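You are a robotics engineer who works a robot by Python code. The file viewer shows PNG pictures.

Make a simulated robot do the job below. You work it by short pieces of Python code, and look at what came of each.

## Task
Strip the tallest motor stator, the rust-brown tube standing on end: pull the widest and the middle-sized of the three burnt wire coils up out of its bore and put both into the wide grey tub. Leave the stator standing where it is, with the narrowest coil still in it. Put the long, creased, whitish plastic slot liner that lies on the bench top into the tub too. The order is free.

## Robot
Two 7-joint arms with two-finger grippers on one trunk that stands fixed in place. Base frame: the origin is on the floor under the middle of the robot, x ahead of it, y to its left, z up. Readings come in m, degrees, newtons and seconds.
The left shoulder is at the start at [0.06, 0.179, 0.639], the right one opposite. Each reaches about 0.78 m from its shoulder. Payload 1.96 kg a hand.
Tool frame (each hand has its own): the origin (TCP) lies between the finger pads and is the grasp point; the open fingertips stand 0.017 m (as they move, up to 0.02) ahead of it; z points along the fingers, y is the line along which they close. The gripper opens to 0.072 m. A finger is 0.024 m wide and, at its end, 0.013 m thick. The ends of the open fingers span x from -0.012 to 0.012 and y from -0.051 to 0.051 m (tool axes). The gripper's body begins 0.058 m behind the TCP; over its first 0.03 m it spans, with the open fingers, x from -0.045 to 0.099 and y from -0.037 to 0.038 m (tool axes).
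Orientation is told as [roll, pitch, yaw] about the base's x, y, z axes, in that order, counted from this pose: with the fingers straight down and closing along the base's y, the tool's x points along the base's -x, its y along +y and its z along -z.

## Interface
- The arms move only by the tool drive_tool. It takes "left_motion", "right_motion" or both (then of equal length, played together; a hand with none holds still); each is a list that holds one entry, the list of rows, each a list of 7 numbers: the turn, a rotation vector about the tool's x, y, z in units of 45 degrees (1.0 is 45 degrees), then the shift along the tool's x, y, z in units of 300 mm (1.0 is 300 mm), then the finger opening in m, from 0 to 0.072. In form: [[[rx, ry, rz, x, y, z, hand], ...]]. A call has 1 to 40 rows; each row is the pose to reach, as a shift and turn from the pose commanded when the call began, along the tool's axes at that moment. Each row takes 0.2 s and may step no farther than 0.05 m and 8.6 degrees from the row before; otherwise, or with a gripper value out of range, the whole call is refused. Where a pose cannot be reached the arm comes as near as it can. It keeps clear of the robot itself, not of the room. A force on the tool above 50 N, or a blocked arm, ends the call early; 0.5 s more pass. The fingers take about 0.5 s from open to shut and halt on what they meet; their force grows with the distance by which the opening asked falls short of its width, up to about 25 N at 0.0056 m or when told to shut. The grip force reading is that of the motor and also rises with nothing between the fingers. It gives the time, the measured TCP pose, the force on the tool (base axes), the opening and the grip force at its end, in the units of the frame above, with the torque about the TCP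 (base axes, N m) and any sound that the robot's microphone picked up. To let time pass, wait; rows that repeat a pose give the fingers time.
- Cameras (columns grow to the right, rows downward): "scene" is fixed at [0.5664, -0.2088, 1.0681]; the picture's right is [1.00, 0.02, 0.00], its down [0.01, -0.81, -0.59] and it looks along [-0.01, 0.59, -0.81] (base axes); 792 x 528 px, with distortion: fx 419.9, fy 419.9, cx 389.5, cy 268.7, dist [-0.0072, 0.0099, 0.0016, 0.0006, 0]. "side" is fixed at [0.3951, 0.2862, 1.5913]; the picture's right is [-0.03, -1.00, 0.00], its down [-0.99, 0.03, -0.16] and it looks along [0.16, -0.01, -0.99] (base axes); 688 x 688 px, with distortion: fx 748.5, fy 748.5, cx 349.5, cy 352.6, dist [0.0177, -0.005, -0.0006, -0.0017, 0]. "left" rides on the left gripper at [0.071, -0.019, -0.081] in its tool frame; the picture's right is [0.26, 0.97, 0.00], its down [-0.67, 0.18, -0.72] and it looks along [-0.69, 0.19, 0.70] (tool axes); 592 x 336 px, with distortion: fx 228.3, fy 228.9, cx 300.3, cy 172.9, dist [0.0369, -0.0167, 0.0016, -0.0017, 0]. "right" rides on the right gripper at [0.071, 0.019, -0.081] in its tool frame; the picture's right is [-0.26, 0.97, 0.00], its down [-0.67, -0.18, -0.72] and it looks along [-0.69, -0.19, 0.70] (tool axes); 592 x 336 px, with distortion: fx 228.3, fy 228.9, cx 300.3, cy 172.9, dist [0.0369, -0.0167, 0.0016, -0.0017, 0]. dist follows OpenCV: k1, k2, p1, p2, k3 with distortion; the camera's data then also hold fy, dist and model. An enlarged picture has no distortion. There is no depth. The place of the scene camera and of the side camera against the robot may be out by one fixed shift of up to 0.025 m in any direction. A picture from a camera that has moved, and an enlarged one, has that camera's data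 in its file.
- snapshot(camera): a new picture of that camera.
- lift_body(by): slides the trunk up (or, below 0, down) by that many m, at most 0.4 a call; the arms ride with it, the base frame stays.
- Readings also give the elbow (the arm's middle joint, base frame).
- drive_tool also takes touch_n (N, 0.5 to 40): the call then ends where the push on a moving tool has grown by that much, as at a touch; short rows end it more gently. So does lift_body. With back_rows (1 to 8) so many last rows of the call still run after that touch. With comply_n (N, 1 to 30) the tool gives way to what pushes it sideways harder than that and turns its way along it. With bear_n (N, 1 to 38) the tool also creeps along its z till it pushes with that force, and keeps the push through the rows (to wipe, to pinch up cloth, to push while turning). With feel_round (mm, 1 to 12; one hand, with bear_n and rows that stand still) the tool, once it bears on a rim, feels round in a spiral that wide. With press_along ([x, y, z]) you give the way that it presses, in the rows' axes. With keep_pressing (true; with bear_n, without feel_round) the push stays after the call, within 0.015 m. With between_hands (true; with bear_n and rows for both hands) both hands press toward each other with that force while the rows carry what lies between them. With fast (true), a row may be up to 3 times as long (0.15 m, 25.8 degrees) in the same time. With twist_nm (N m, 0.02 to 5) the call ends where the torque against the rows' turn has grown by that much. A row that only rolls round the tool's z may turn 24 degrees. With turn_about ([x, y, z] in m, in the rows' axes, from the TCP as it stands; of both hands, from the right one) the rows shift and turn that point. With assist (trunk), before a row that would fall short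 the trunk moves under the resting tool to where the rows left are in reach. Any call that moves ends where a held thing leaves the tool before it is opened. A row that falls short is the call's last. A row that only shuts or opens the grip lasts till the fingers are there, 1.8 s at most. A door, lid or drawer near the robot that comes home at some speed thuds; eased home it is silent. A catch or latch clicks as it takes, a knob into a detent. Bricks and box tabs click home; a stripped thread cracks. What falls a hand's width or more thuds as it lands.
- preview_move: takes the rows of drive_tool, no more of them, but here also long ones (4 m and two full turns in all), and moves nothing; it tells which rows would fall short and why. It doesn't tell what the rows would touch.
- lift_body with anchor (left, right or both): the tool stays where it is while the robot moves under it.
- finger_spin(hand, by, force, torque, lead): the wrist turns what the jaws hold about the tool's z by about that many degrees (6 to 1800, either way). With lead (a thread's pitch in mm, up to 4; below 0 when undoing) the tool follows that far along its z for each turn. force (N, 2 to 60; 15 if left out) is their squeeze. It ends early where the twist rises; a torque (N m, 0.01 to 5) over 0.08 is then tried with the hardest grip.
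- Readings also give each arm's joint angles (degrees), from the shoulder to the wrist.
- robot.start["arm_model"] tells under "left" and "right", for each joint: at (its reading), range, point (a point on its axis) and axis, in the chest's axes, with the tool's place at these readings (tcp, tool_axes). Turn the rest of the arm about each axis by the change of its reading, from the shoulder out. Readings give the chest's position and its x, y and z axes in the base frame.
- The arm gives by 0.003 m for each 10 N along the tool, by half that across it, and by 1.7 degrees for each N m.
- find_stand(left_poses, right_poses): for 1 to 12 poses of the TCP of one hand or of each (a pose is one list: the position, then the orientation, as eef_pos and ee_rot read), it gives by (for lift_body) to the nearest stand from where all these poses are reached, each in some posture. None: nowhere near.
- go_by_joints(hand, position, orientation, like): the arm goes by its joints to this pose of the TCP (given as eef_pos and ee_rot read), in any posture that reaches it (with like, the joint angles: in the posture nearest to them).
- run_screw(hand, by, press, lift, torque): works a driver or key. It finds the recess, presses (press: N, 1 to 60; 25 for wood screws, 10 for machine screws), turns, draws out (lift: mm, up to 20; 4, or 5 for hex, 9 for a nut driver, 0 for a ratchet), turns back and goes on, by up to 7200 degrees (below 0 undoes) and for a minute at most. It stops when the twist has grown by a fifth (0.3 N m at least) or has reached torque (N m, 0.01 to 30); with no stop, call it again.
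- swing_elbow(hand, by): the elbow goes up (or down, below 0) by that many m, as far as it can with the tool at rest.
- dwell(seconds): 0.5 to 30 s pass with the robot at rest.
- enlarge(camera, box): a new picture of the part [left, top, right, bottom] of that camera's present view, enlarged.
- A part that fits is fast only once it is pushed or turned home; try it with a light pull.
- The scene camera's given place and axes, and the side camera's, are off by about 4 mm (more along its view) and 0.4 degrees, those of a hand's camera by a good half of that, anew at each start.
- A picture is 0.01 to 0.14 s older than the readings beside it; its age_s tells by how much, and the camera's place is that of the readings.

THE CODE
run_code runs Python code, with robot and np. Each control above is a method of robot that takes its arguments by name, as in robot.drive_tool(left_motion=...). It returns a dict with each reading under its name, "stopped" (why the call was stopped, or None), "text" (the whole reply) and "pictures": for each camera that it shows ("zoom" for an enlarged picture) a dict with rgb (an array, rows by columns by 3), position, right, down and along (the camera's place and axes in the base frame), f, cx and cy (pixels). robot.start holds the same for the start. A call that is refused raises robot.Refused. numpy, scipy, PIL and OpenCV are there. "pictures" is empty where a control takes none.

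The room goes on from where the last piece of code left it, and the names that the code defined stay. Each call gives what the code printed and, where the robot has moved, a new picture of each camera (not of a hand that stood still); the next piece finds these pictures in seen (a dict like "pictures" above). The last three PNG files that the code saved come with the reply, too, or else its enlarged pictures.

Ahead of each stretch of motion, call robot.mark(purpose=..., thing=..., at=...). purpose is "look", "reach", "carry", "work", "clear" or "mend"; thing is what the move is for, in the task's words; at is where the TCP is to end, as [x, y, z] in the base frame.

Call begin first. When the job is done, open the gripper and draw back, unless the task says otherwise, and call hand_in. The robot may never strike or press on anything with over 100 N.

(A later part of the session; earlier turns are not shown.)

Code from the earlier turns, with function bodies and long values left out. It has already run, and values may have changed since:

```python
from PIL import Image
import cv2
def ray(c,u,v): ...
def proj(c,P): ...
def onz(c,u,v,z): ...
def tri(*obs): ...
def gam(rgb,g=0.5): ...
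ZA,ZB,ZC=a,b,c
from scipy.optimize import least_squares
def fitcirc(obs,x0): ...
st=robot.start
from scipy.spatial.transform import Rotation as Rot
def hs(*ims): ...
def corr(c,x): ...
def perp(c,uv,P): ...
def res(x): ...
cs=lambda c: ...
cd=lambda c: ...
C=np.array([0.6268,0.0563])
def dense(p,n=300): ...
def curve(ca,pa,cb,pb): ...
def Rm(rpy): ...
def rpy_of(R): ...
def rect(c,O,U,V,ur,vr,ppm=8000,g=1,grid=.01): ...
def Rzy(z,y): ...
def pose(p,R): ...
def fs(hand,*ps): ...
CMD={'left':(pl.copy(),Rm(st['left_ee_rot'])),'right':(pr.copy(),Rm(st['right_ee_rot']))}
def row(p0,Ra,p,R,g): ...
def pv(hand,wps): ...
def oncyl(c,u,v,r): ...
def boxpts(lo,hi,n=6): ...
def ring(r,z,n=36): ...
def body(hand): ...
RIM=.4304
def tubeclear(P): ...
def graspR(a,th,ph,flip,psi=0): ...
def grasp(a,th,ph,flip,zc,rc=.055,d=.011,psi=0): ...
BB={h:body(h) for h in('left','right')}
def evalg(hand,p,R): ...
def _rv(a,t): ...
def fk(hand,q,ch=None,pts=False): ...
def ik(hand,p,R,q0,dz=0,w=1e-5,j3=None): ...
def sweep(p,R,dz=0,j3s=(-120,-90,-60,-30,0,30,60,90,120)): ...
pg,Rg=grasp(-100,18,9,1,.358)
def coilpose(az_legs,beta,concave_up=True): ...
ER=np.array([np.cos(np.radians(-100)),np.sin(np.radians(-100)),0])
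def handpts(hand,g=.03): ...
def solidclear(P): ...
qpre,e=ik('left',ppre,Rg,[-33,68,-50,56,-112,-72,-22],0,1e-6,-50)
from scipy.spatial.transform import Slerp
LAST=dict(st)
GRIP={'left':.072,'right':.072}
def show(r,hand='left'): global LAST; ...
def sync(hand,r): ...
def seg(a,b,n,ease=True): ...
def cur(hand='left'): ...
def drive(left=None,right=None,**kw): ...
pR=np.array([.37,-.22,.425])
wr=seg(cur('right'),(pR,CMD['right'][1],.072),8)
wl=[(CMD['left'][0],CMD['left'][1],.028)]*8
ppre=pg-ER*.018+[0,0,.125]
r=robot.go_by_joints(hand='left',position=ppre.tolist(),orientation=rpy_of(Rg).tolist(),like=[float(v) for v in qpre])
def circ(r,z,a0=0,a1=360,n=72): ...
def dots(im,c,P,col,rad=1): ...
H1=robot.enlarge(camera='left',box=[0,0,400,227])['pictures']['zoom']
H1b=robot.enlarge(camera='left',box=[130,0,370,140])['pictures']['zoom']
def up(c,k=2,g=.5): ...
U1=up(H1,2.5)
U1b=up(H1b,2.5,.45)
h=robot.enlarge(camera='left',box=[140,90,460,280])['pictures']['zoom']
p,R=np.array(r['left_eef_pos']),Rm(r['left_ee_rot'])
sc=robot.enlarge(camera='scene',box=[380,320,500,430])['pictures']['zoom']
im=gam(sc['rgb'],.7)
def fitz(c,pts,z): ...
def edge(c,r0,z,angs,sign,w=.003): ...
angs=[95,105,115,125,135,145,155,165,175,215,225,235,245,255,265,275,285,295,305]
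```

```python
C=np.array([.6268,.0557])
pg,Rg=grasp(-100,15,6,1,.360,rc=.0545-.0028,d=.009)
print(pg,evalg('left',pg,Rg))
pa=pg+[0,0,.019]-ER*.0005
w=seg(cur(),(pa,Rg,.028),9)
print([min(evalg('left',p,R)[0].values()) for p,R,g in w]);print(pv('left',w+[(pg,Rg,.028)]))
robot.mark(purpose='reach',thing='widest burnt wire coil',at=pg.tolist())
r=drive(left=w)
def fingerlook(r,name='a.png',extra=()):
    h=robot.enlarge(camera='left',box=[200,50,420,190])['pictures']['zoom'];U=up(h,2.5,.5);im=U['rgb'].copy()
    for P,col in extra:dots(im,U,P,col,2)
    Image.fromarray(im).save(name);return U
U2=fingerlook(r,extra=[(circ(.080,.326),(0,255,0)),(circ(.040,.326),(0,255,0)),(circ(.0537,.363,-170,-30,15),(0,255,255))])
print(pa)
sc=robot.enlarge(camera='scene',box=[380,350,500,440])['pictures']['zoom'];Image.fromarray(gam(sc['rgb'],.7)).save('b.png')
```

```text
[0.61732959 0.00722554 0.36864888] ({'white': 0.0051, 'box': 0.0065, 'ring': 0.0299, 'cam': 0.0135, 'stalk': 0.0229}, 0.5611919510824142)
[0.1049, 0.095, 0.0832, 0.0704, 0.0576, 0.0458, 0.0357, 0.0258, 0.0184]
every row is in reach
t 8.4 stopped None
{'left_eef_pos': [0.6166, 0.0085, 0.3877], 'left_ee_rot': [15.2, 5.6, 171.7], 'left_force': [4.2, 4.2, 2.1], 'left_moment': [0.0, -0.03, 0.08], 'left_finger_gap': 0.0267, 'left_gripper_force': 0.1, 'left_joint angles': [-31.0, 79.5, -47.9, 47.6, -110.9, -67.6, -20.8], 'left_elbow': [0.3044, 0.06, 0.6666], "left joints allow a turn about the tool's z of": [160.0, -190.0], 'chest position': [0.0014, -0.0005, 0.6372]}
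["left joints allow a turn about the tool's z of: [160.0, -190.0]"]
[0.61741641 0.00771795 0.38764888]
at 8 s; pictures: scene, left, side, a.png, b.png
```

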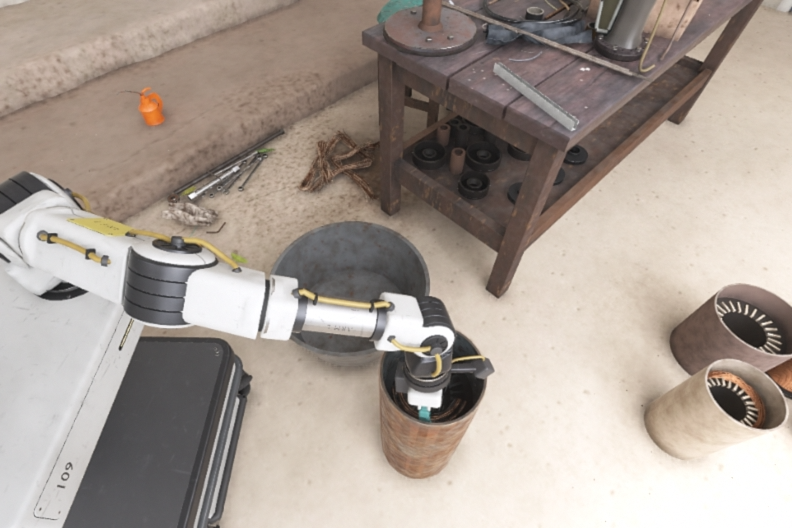

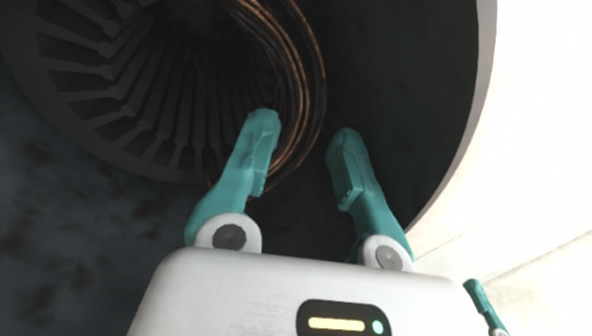

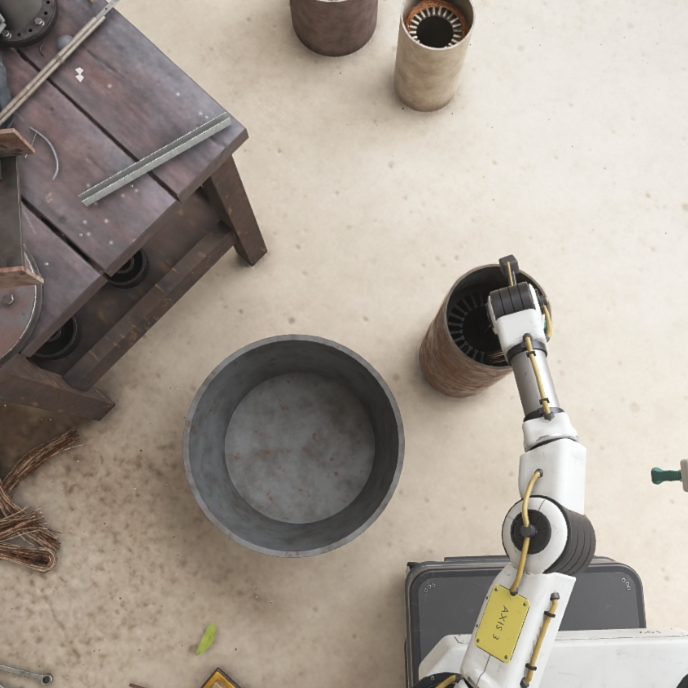

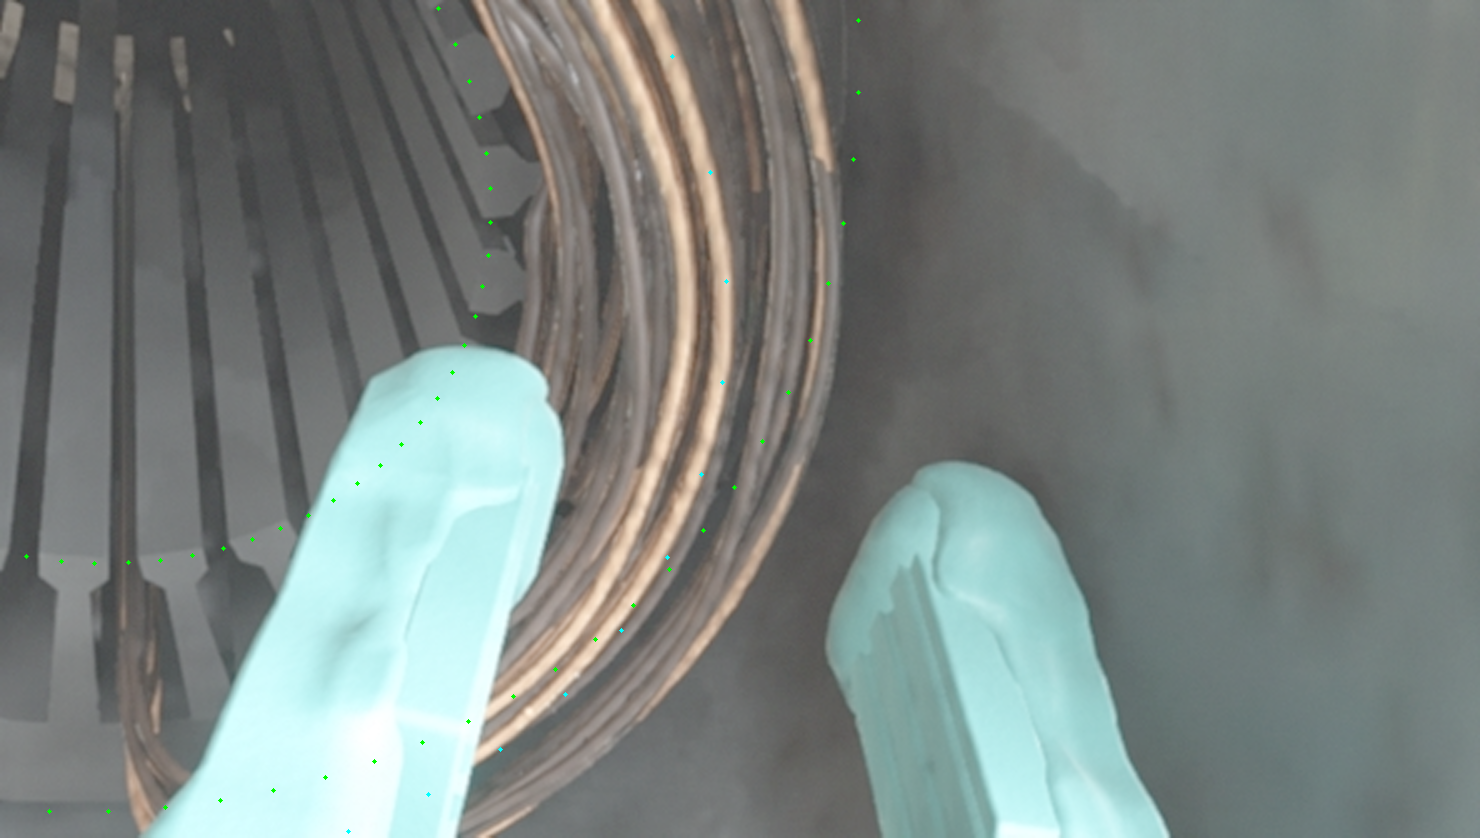

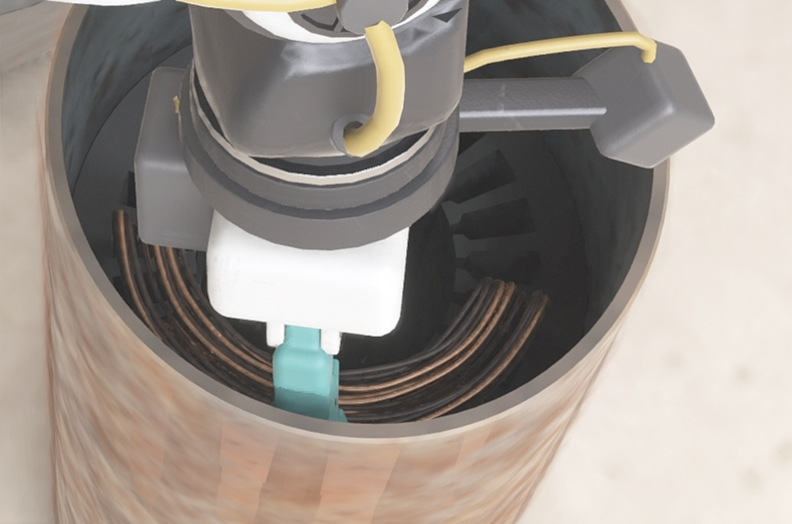

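```python
def pol(P): return 'r %.4f a %.0f z %.4f'%(np.hypot(*(P[:2]-C)),np.degrees(np.arctan2(P[1]-C[1],P[0]-C[0])),P[2])
for a,b,c in[((823,165),(937,218),(530,255)),((802,466),(945,430),(553,395))]:
    P,e=tri((U2,*a),(U1b,*b));print(pol(P),e);P,e=tri((U2,*a),(U1b,*b),(cd(ZB),*c));print(pol(P),e)
for nm,uv,zs in[('outer edge',(838,300),(.358,.364)),('outer edge',(808,470),(.358,.364)),('inner edge',(618,290),(.356,.363)),('inner edge',(595,410),(.356,.363)),('mid inner',(548,200),(.340,.346)),('narrow',(527,270),(.328,.333))]:
    print(nm,[pol(onz(U2,*uv,z)) for z in zs])
curve(U1b,[(712,95),(750,180),(775,260),(783,350),(770,440)],U2,[(482,5),(515,80),(542,150),(553,205)])
```

```text
r 0.0649 a -74 z 0.3590 [0.0008644554588668162, 0.0008644554588668787]
r 0.0632 a -72 z 0.3637 [0.0006297836814440929, 0.001406711718693676, 0.0007878779167214508]
r 0.0655 a -99 z 0.3609 [0.0008237098345617965, 0.0008237098345617604]
r 0.0644 a -99 z 0.3620 [0.0003118588336198211, 0.0013892808760664116, 0.0010839368801050004]
outer edge ['r 0.0660 a -86 z 0.3580', 'r 0.0634 a -83 z 0.3640']
outer edge ['r 0.0672 a -101 z 0.3580', 'r 0.0637 a -98 z 0.3640']
inner edge ['r 0.0460 a -83 z 0.3560', 'r 0.0446 a -79 z 0.3630']
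inner edge ['r 0.0447 a -98 z 0.3560', 'r 0.0424 a -93 z 0.3630']
mid inner ['r 0.0434 a -81 z 0.3400', 'r 0.0425 a -77 z 0.3460']
narrow ['r 0.0439 a -97 z 0.3280', 'r 0.0426 a -94 z 0.3330']
[482.   5.] [([0.657, 0.0234, 0.3639], 'r 0.0442', 'a -47')]
[487.  18.] [([0.6564, 0.0232, 0.3649], 'r 0.0440', 'a -48'), ([0.9181, 0.1945, 1.2938], 'r 0.3227', 'a 25')]
[493.  31.] [([0.6559, 0.023, 0.3658], 'r 0.0438', 'a -48'), ([1.0026, 0.2471, 1.5616], 'r 0.4217', 'a 27')]
[499.  44.] [([0.6551, 0.0226, 0.366], 'r 0.0435', 'a -49'), ([1.3203, 0.4498, 2.5975], 'r 0.7977', 'a 30')]
[505.  57.] [([0.6544, 0.0222, 0.3662], 'r 0.0433', 'a -51')]
[511.  70.] [([0.6533, 0.0217, 0.3657], 'r 0.0431', 'a -52'), ([0.0808, -0.3418, -1.4533], 'r 0.6754', 'a -144')]
[516.  83.] [([0.6523, 0.0212, 0.3652], 'r 0.0429', 'a -54'), ([0.3768, -0.1527, -0.487], 'r 0.3255', 'a -140')]
[522.  96.] [([0.6515, 0.0208, 0.3654], 'r 0.0428', 'a -55'), ([0.4786, -0.0876, -0.1553], 'r 0.2061', 'a -136')]
[527. 109.] [([0.6505, 0.0203, 0.365], 'r 0.0426', 'a -56'), ([0.5303, -0.0546, 0.0123], 'r 0.1466', 'a -131')]
[533. 122.] [([0.6497, 0.02, 0.3654], 'r 0.0424', 'a -57'), ([0.5601, -0.0354, 0.1093], 'r 0.1129', 'a -126')]
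[537. 136.] [([0.6489, 0.0197, 0.3657], 'r 0.0423', 'a -58'), ([0.5804, -0.0223, 0.1751], 'r 0.0908', 'a -121')]
[542. 149.] [([0.6483, 0.0196, 0.3668], 'r 0.0421', 'a -59'), ([0.5935, -0.0137, 0.2181], 'r 0.0770', 'a -116')]
[546. 163.] [([0.648, 0.0196, 0.3685], 'r 0.0418', 'a -60'), ([0.603, -0.0073, 0.2496], 'r 0.0674', 'a -111')]
[549. 177.] [([0.6482, 0.02, 0.3714], 'r 0.0416', 'a -59'), ([0.6089, -0.0031, 0.2704], 'r 0.0615', 'a -107')]
[551. 191.] [([0.649, 0.0209, 0.3759], 'r 0.0413', 'a -58'), ([0.6128, -0.0001, 0.2853], 'r 0.0575', 'a -104')]
[553. 205.] [([0.6499, 0.0218, 0.3806], 'r 0.0410', 'a -56'), ([0.6148, 0.0018, 0.2947], 'r 0.0553', 'a -103')]
at 8 s; pictures: none, as the robot has not moved
```

```python
p=CMD['left'][0]-ER*.0008;p[2]=.365
p0_=cur();p0_=(p0_[0]-ER*.0008,p0_[1],p0_[2])
r=drive(left=seg(p0_,(p,Rg,.028),7,False),touch_n=10)
print(pol(np.array(r['left_eef_pos'])))
U3=fingerlook(r)
```

```text
t 10.1 stopped None
{'left_eef_pos': [0.6182, 0.0091, 0.3668], 'left_ee_rot': [15.3, 5.5, 171.6], 'left_force': [1.2, 6.0, 3.9], 'left_moment': [-0.06, 0.09, -0.02], 'left_finger_gap': 0.0267, 'left_gripper_force': 0.1, 'left_joint angles': [-29.5, 83.0, -47.3, 44.1, -110.3, -66.5, -20.2], 'left_elbow': [0.3063, 0.0652, 0.6485], "left joints allow a turn about the tool's z of": [160.0, -190.0], 'chest position': [0.0012, -0.0004, 0.6373]}
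["left joints allow a turn about the tool's z of: [160.0, -190.0]"]
r 0.0474 a -100 z 0.3668
at 10 s; pictures: scene, left, side, a.png
```

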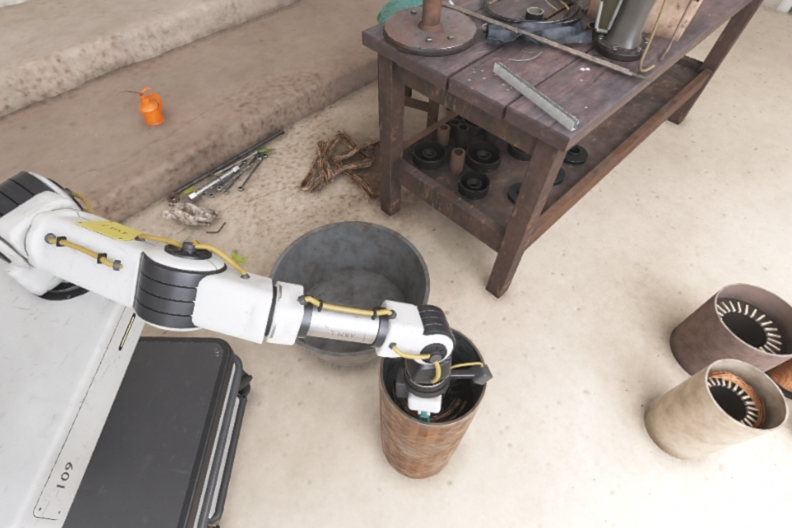

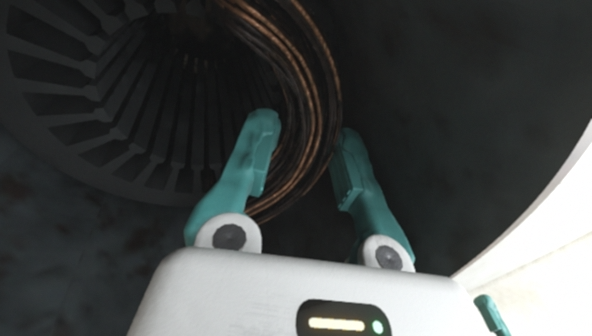

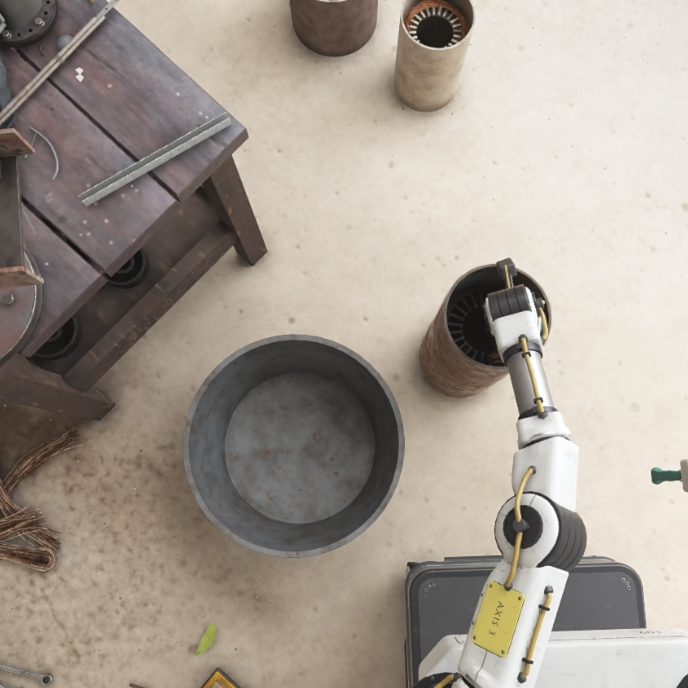

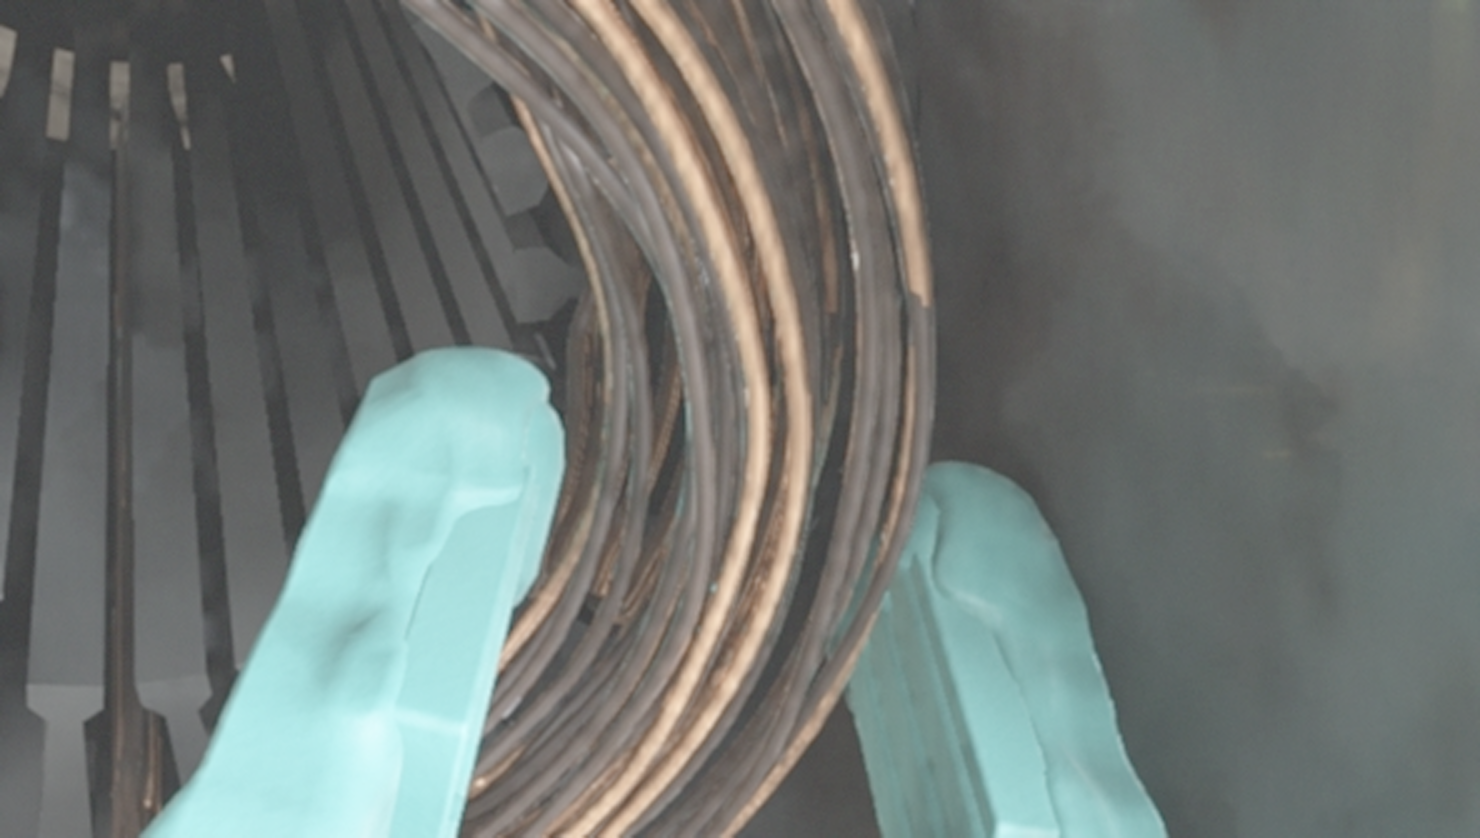

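```python
p=CMD['left'][0]
w=[(p,Rg,0),(p+ER*.001,Rg,0),(p+ER*.0025,Rg,0),(p+ER*.0035,Rg,0),(p+ER*.0035,Rg,0)]
r=drive(left=w)
print(pol(np.array(r['left_eef_pos'])))
U4=fingerlook(r)
```

```text
t 16.1 stopped None
{'left_eef_pos': [0.6186, 0.0069, 0.3646], 'left_ee_rot': [14.5, 5.4, 171.6], 'left_force': [-0.1, 3.8, -2.3], 'left_moment': [0.4, -0.08, 0.01], 'left_finger_gap': 0.0074, 'left_gripper_force': 25.2, 'left_joint angles': [-30.1, 83.3, -47.6, 43.8, -110.7, -66.2, -19.2], 'left_elbow': [0.3073, 0.063, 0.6465], "left joints allow a turn about the tool's z of": [160.0, -190.0], 'chest position': [0.0015, -0.0005, 0.6372]}
["left joints allow a turn about the tool's z of: [160.0, -190.0]", 'heard: pop']
r 0.0495 a -100 z 0.3646
at 16 s; pictures: scene, left, side, a.png
```

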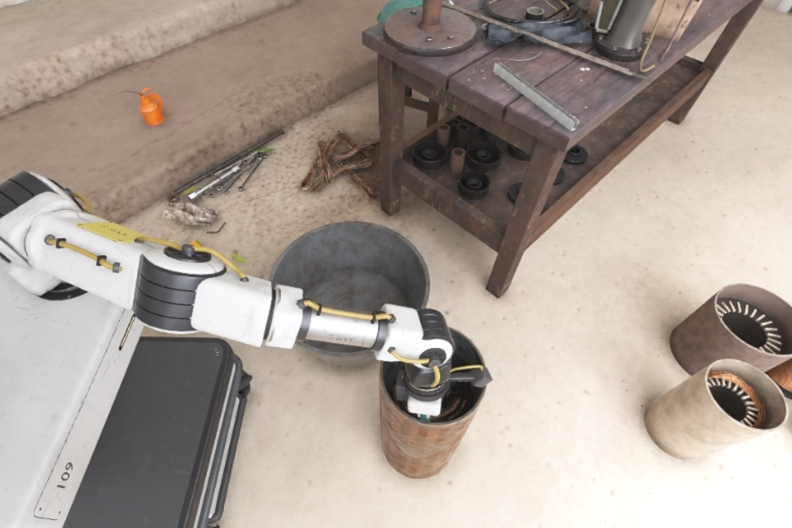

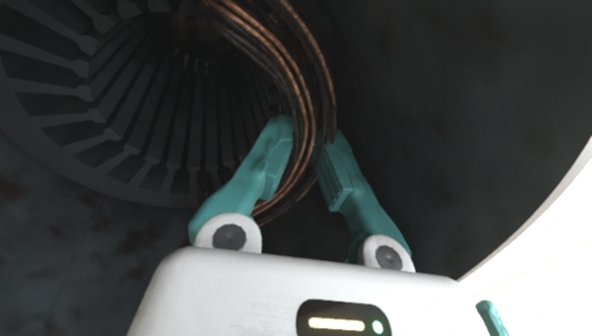

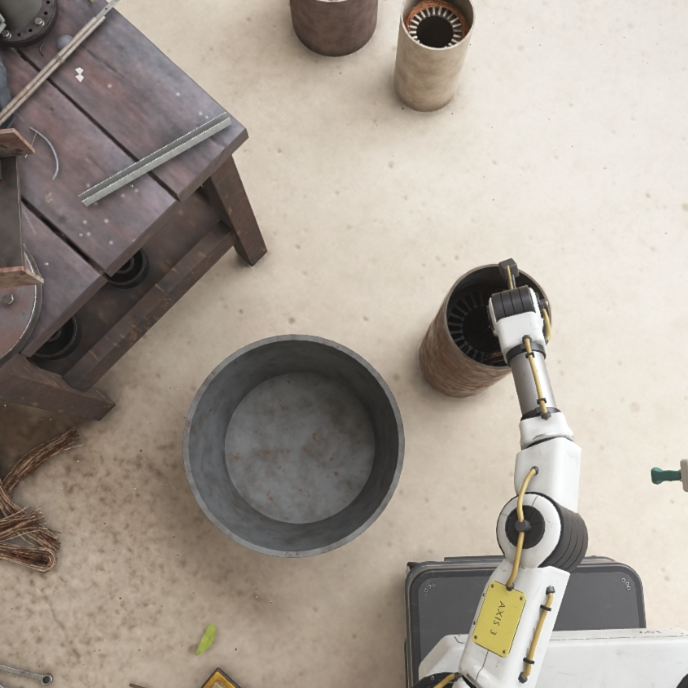

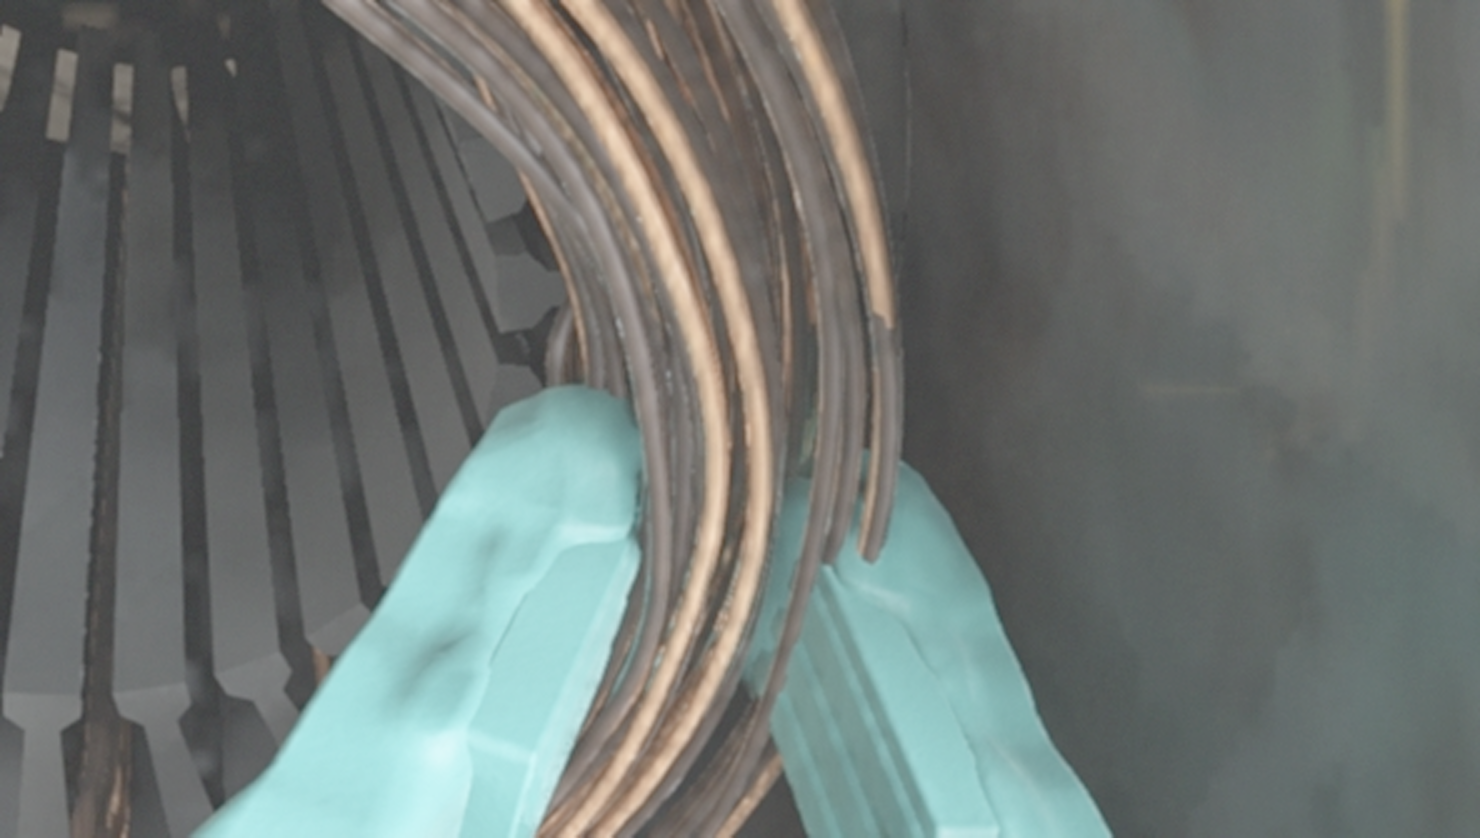

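```python
p=CMD['left'][0]
robot.mark(purpose='work',thing='widest burnt wire coil, pull up out of the bore',at=[float(p[0]),float(p[1]),.72])
r=drive(left=seg(cur(),(p-ER*.0006+[0,0,.03],Rg,0),6,False),touch_n=25)
print(pol(np.array(r['left_eef_pos'])))
U5=fingerlook(r)
sc=robot.enlarge(camera='scene',box=[370,315,500,445])['pictures']['zoom'];Image.fromarray(gam(sc['rgb'],.7)).save('b.png')
```

```text
t 17.8 stopped None
{'left_eef_pos': [0.6173, 0.0055, 0.3928], 'left_ee_rot': [15.2, 5.4, 171.8], 'left_force': [0.3, -1.1, -3.6], 'left_moment': [0.01, 0.03, 0.16], 'left_finger_gap': 0.0034, 'left_gripper_force': 22.2, 'left_joint angles': [-31.4, 79.1, -48.2, 47.4, -111.0, -68.3, -19.9], 'left_elbow': [0.3044, 0.0593, 0.6663], "left joints allow a turn about the tool's z of": [160.0, -190.0], 'chest position': [0.0016, -0.0008, 0.6372]}
["left joints allow a turn about the tool's z of: [160.0, -190.0]"]
r 0.0511 a -101 z 0.3928
at 18 s; pictures: scene, left, side, a.png, b.png
```

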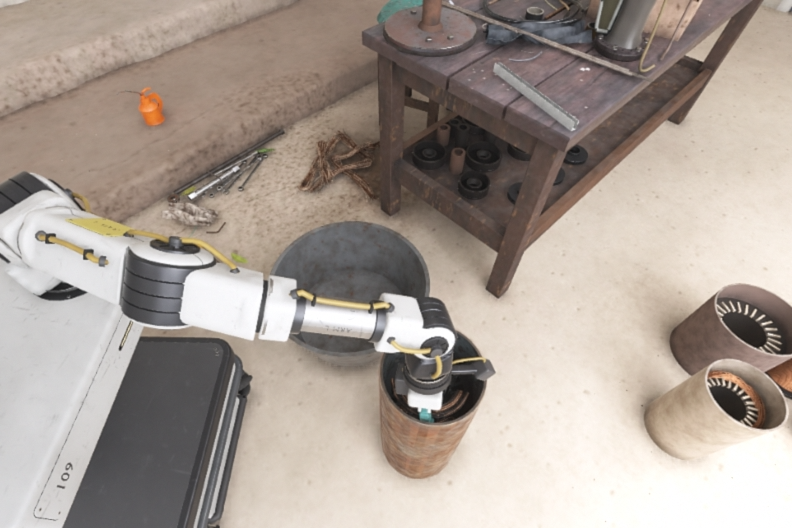

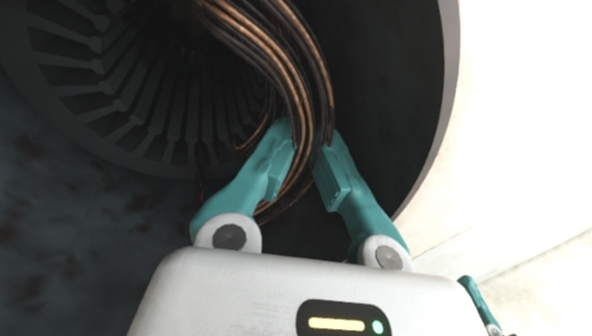

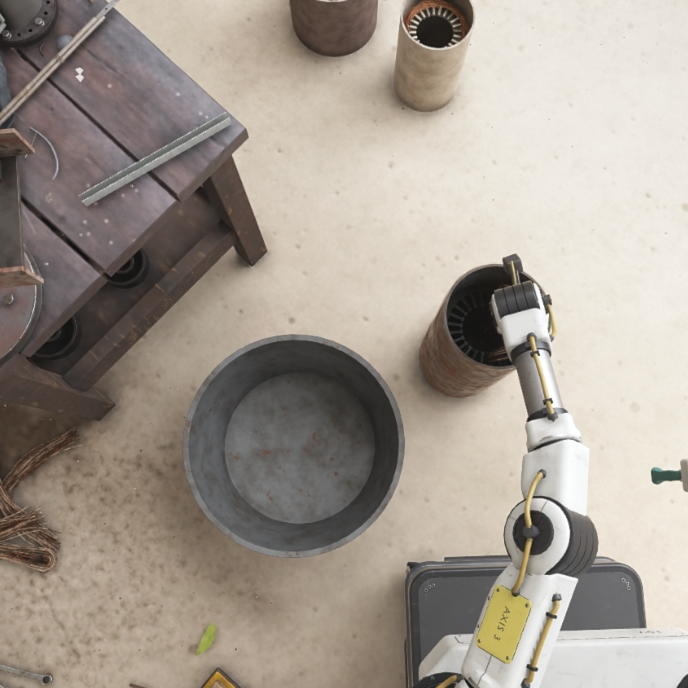

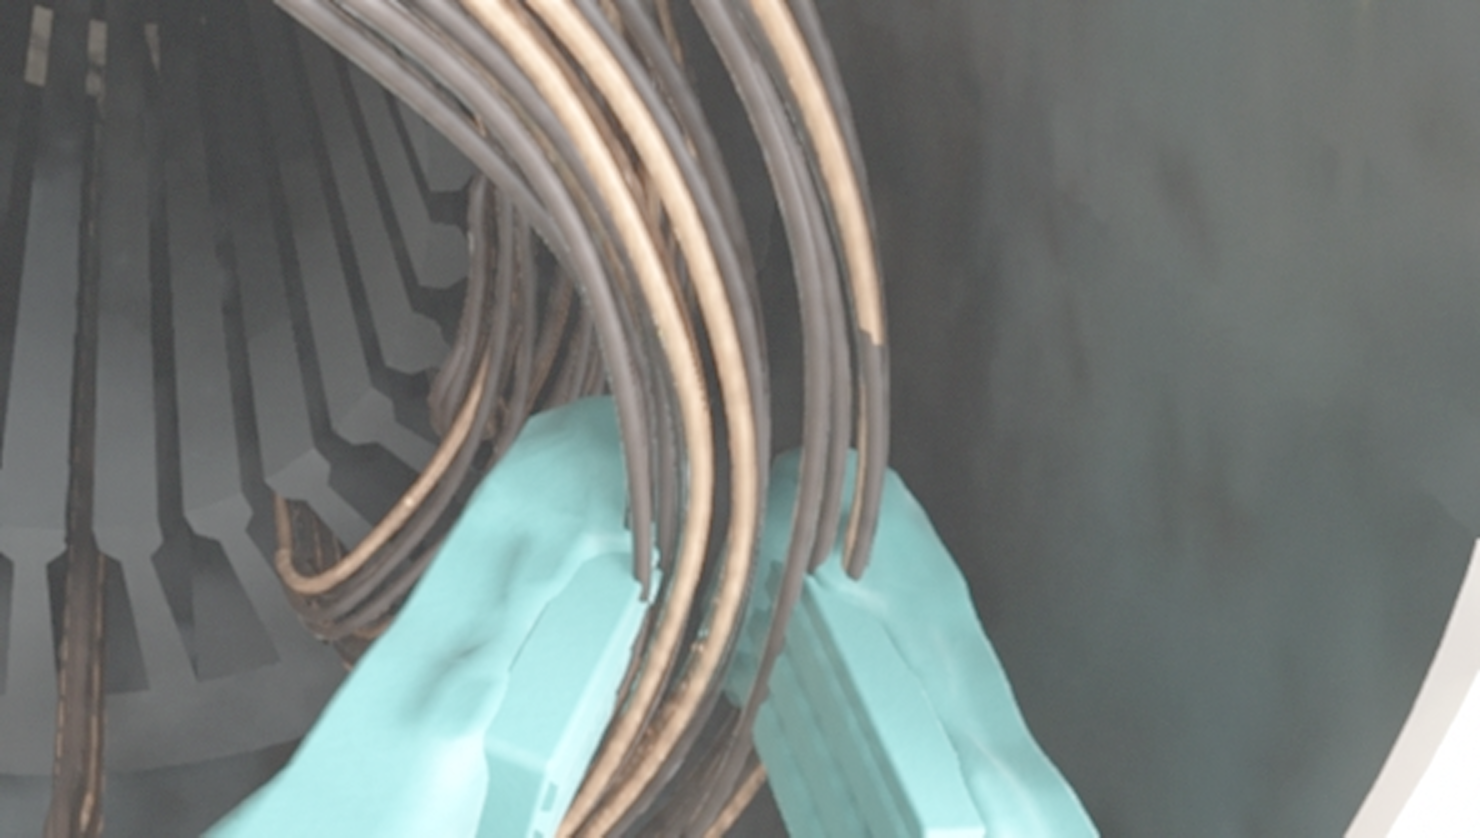

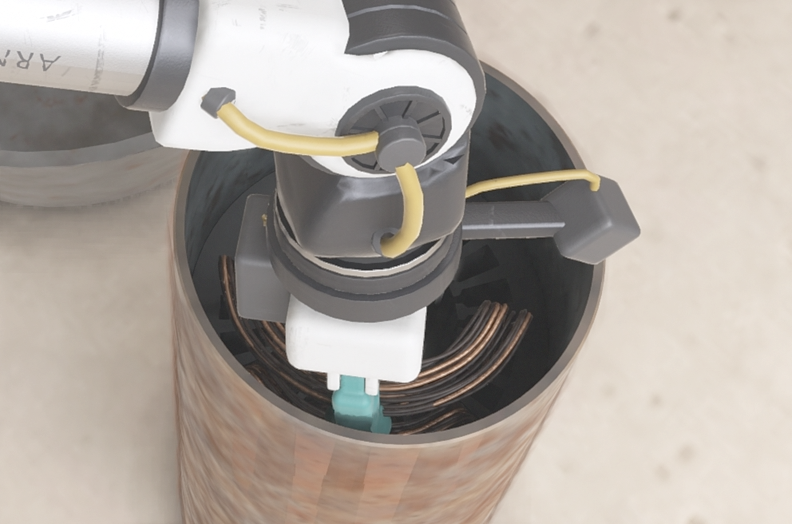

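```python
def lift(by,**kw):
    z0=LAST['chest position'][2];r=robot.lift_body(by=by,**kw);show(r)
    dz=r['chest position'][2]-z0
    for h in CMD:
        if kw.get('anchor') not in(h,'both'): CMD[h]=(CMD[h][0]+[0,0,dz],CMD[h][1])
    print([l for l in r['text'].split('\n') if not l.startswith(('left_','right_','t:','chest'))]);return r
r=lift(.34,touch_n=15)
print(CMD['left'][0])
sc=robot.enlarge(camera='scene',box=[330,30,560,420])['pictures']['zoom'];Image.fromarray(up(sc,2,.8)['rgb']).save('b.png')
```

```text
t 39.5 stopped None
{'left_eef_pos': [0.6179, 0.0041, 0.7331], 'left_ee_rot': [15.3, 5.5, 171.6], 'left_force': [0.4, -0.4, -3.3], 'left_moment': [-0.01, 0.04, 0.0], 'left_finger_gap': 0.0, 'left_gripper_force': 20.2, 'left_joint angles': [-31.3, 78.9, -47.8, 47.4, -111.5, -68.2, -20.0], 'left_elbow': [0.3044, 0.0632, 1.0071], 'chest position': [0.0019, -0.0012, 0.9767]}
['trunk travel left (down, up): [-0.524, 0.466]']
[0.61705175 0.00564985 0.7345    ]
at 40 s; pictures: scene, right, left, side, b.png
```

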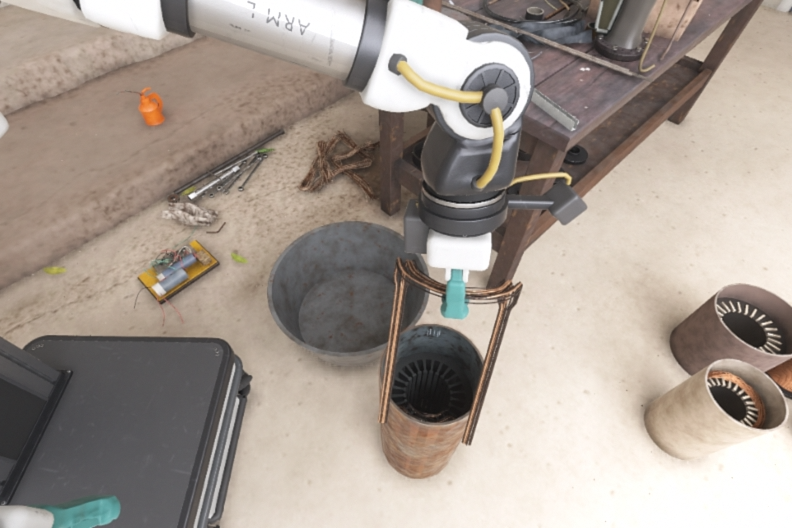

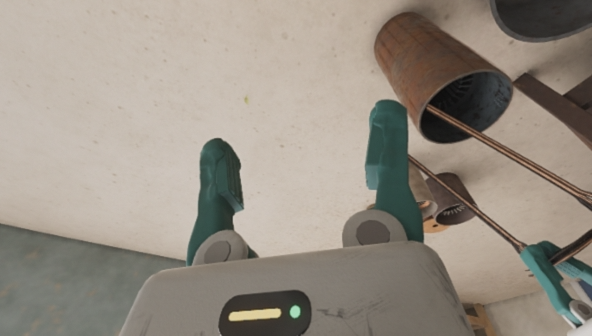

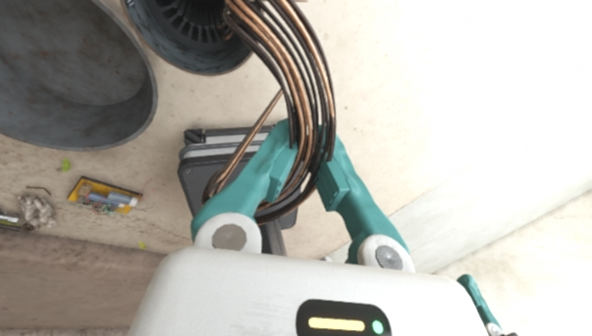

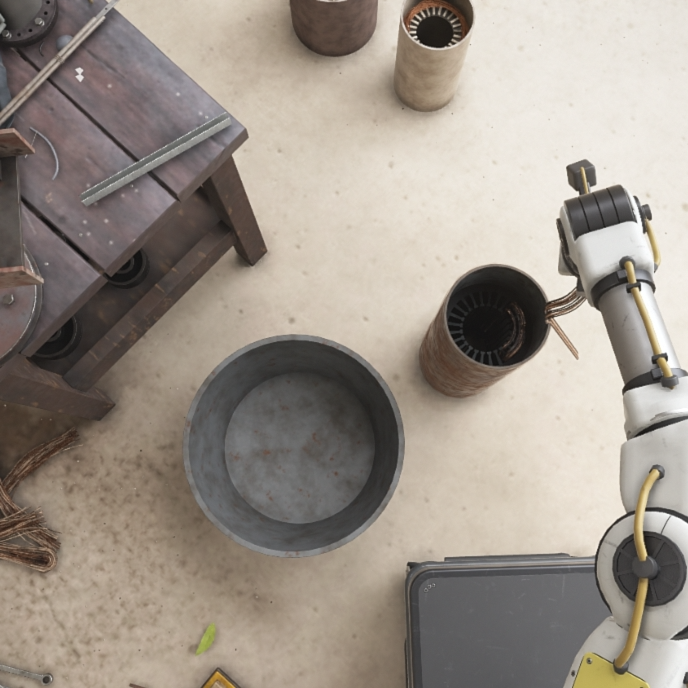

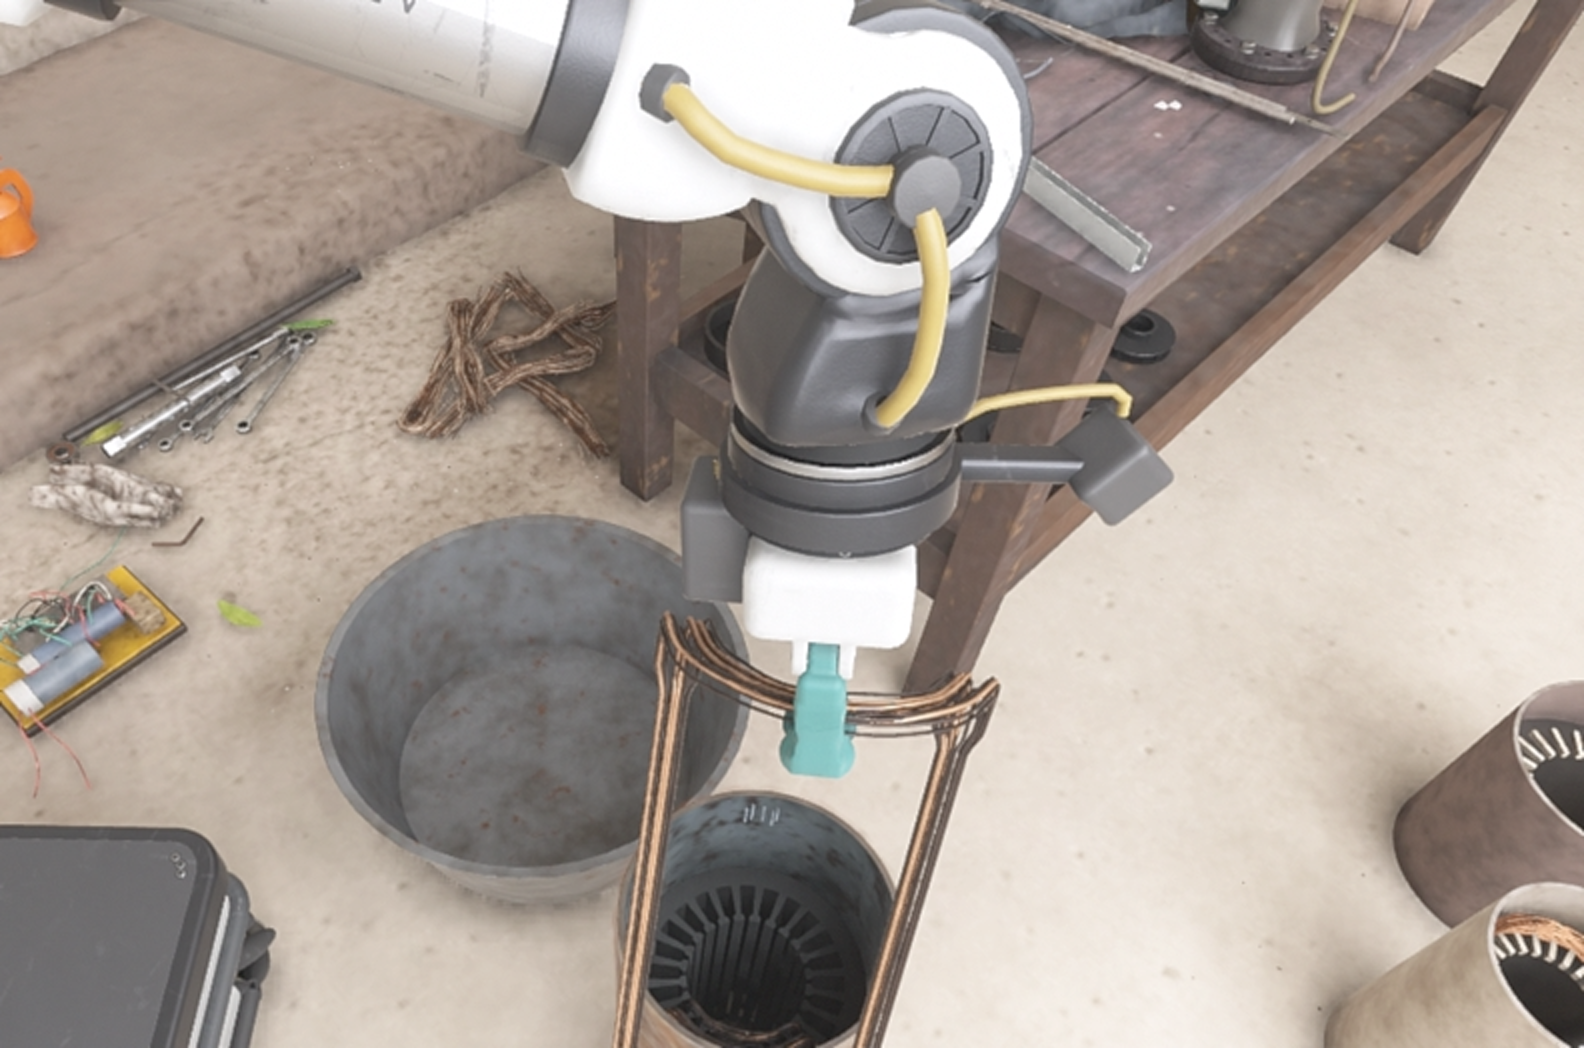

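```python
s1=robot.enlarge(camera='scene',box=[330,240,570,460])['pictures']['zoom']
d1=robot.enlarge(camera='side',box=[440,240,620,420])['pictures']['zoom']
r1=robot.enlarge(camera='right',box=[370,80,592,280])['pictures']['zoom']
Image.fromarray(hs(s1['rgb'],gam(d1['rgb'],.6))).save('b.png');R1=up(r1,2,.8);Image.fromarray(R1['rgb']).save('c.png')
h=robot.enlarge(camera='left',box=[190,60,430,260])['pictures']['zoom']
p,R=np.array(r['left_eef_pos']),Rm(r['left_ee_rot'])
Image.fromarray(hs(rect(h,p+R[:,0]*.010,R[:,1],R[:,2],(-.045,.045),(-.065,.035),8000,.8),up(h,1.6,.8)['rgb'])).save('a.png')
```

```text
at 40 s; pictures: b.png, c.png, a.png
```

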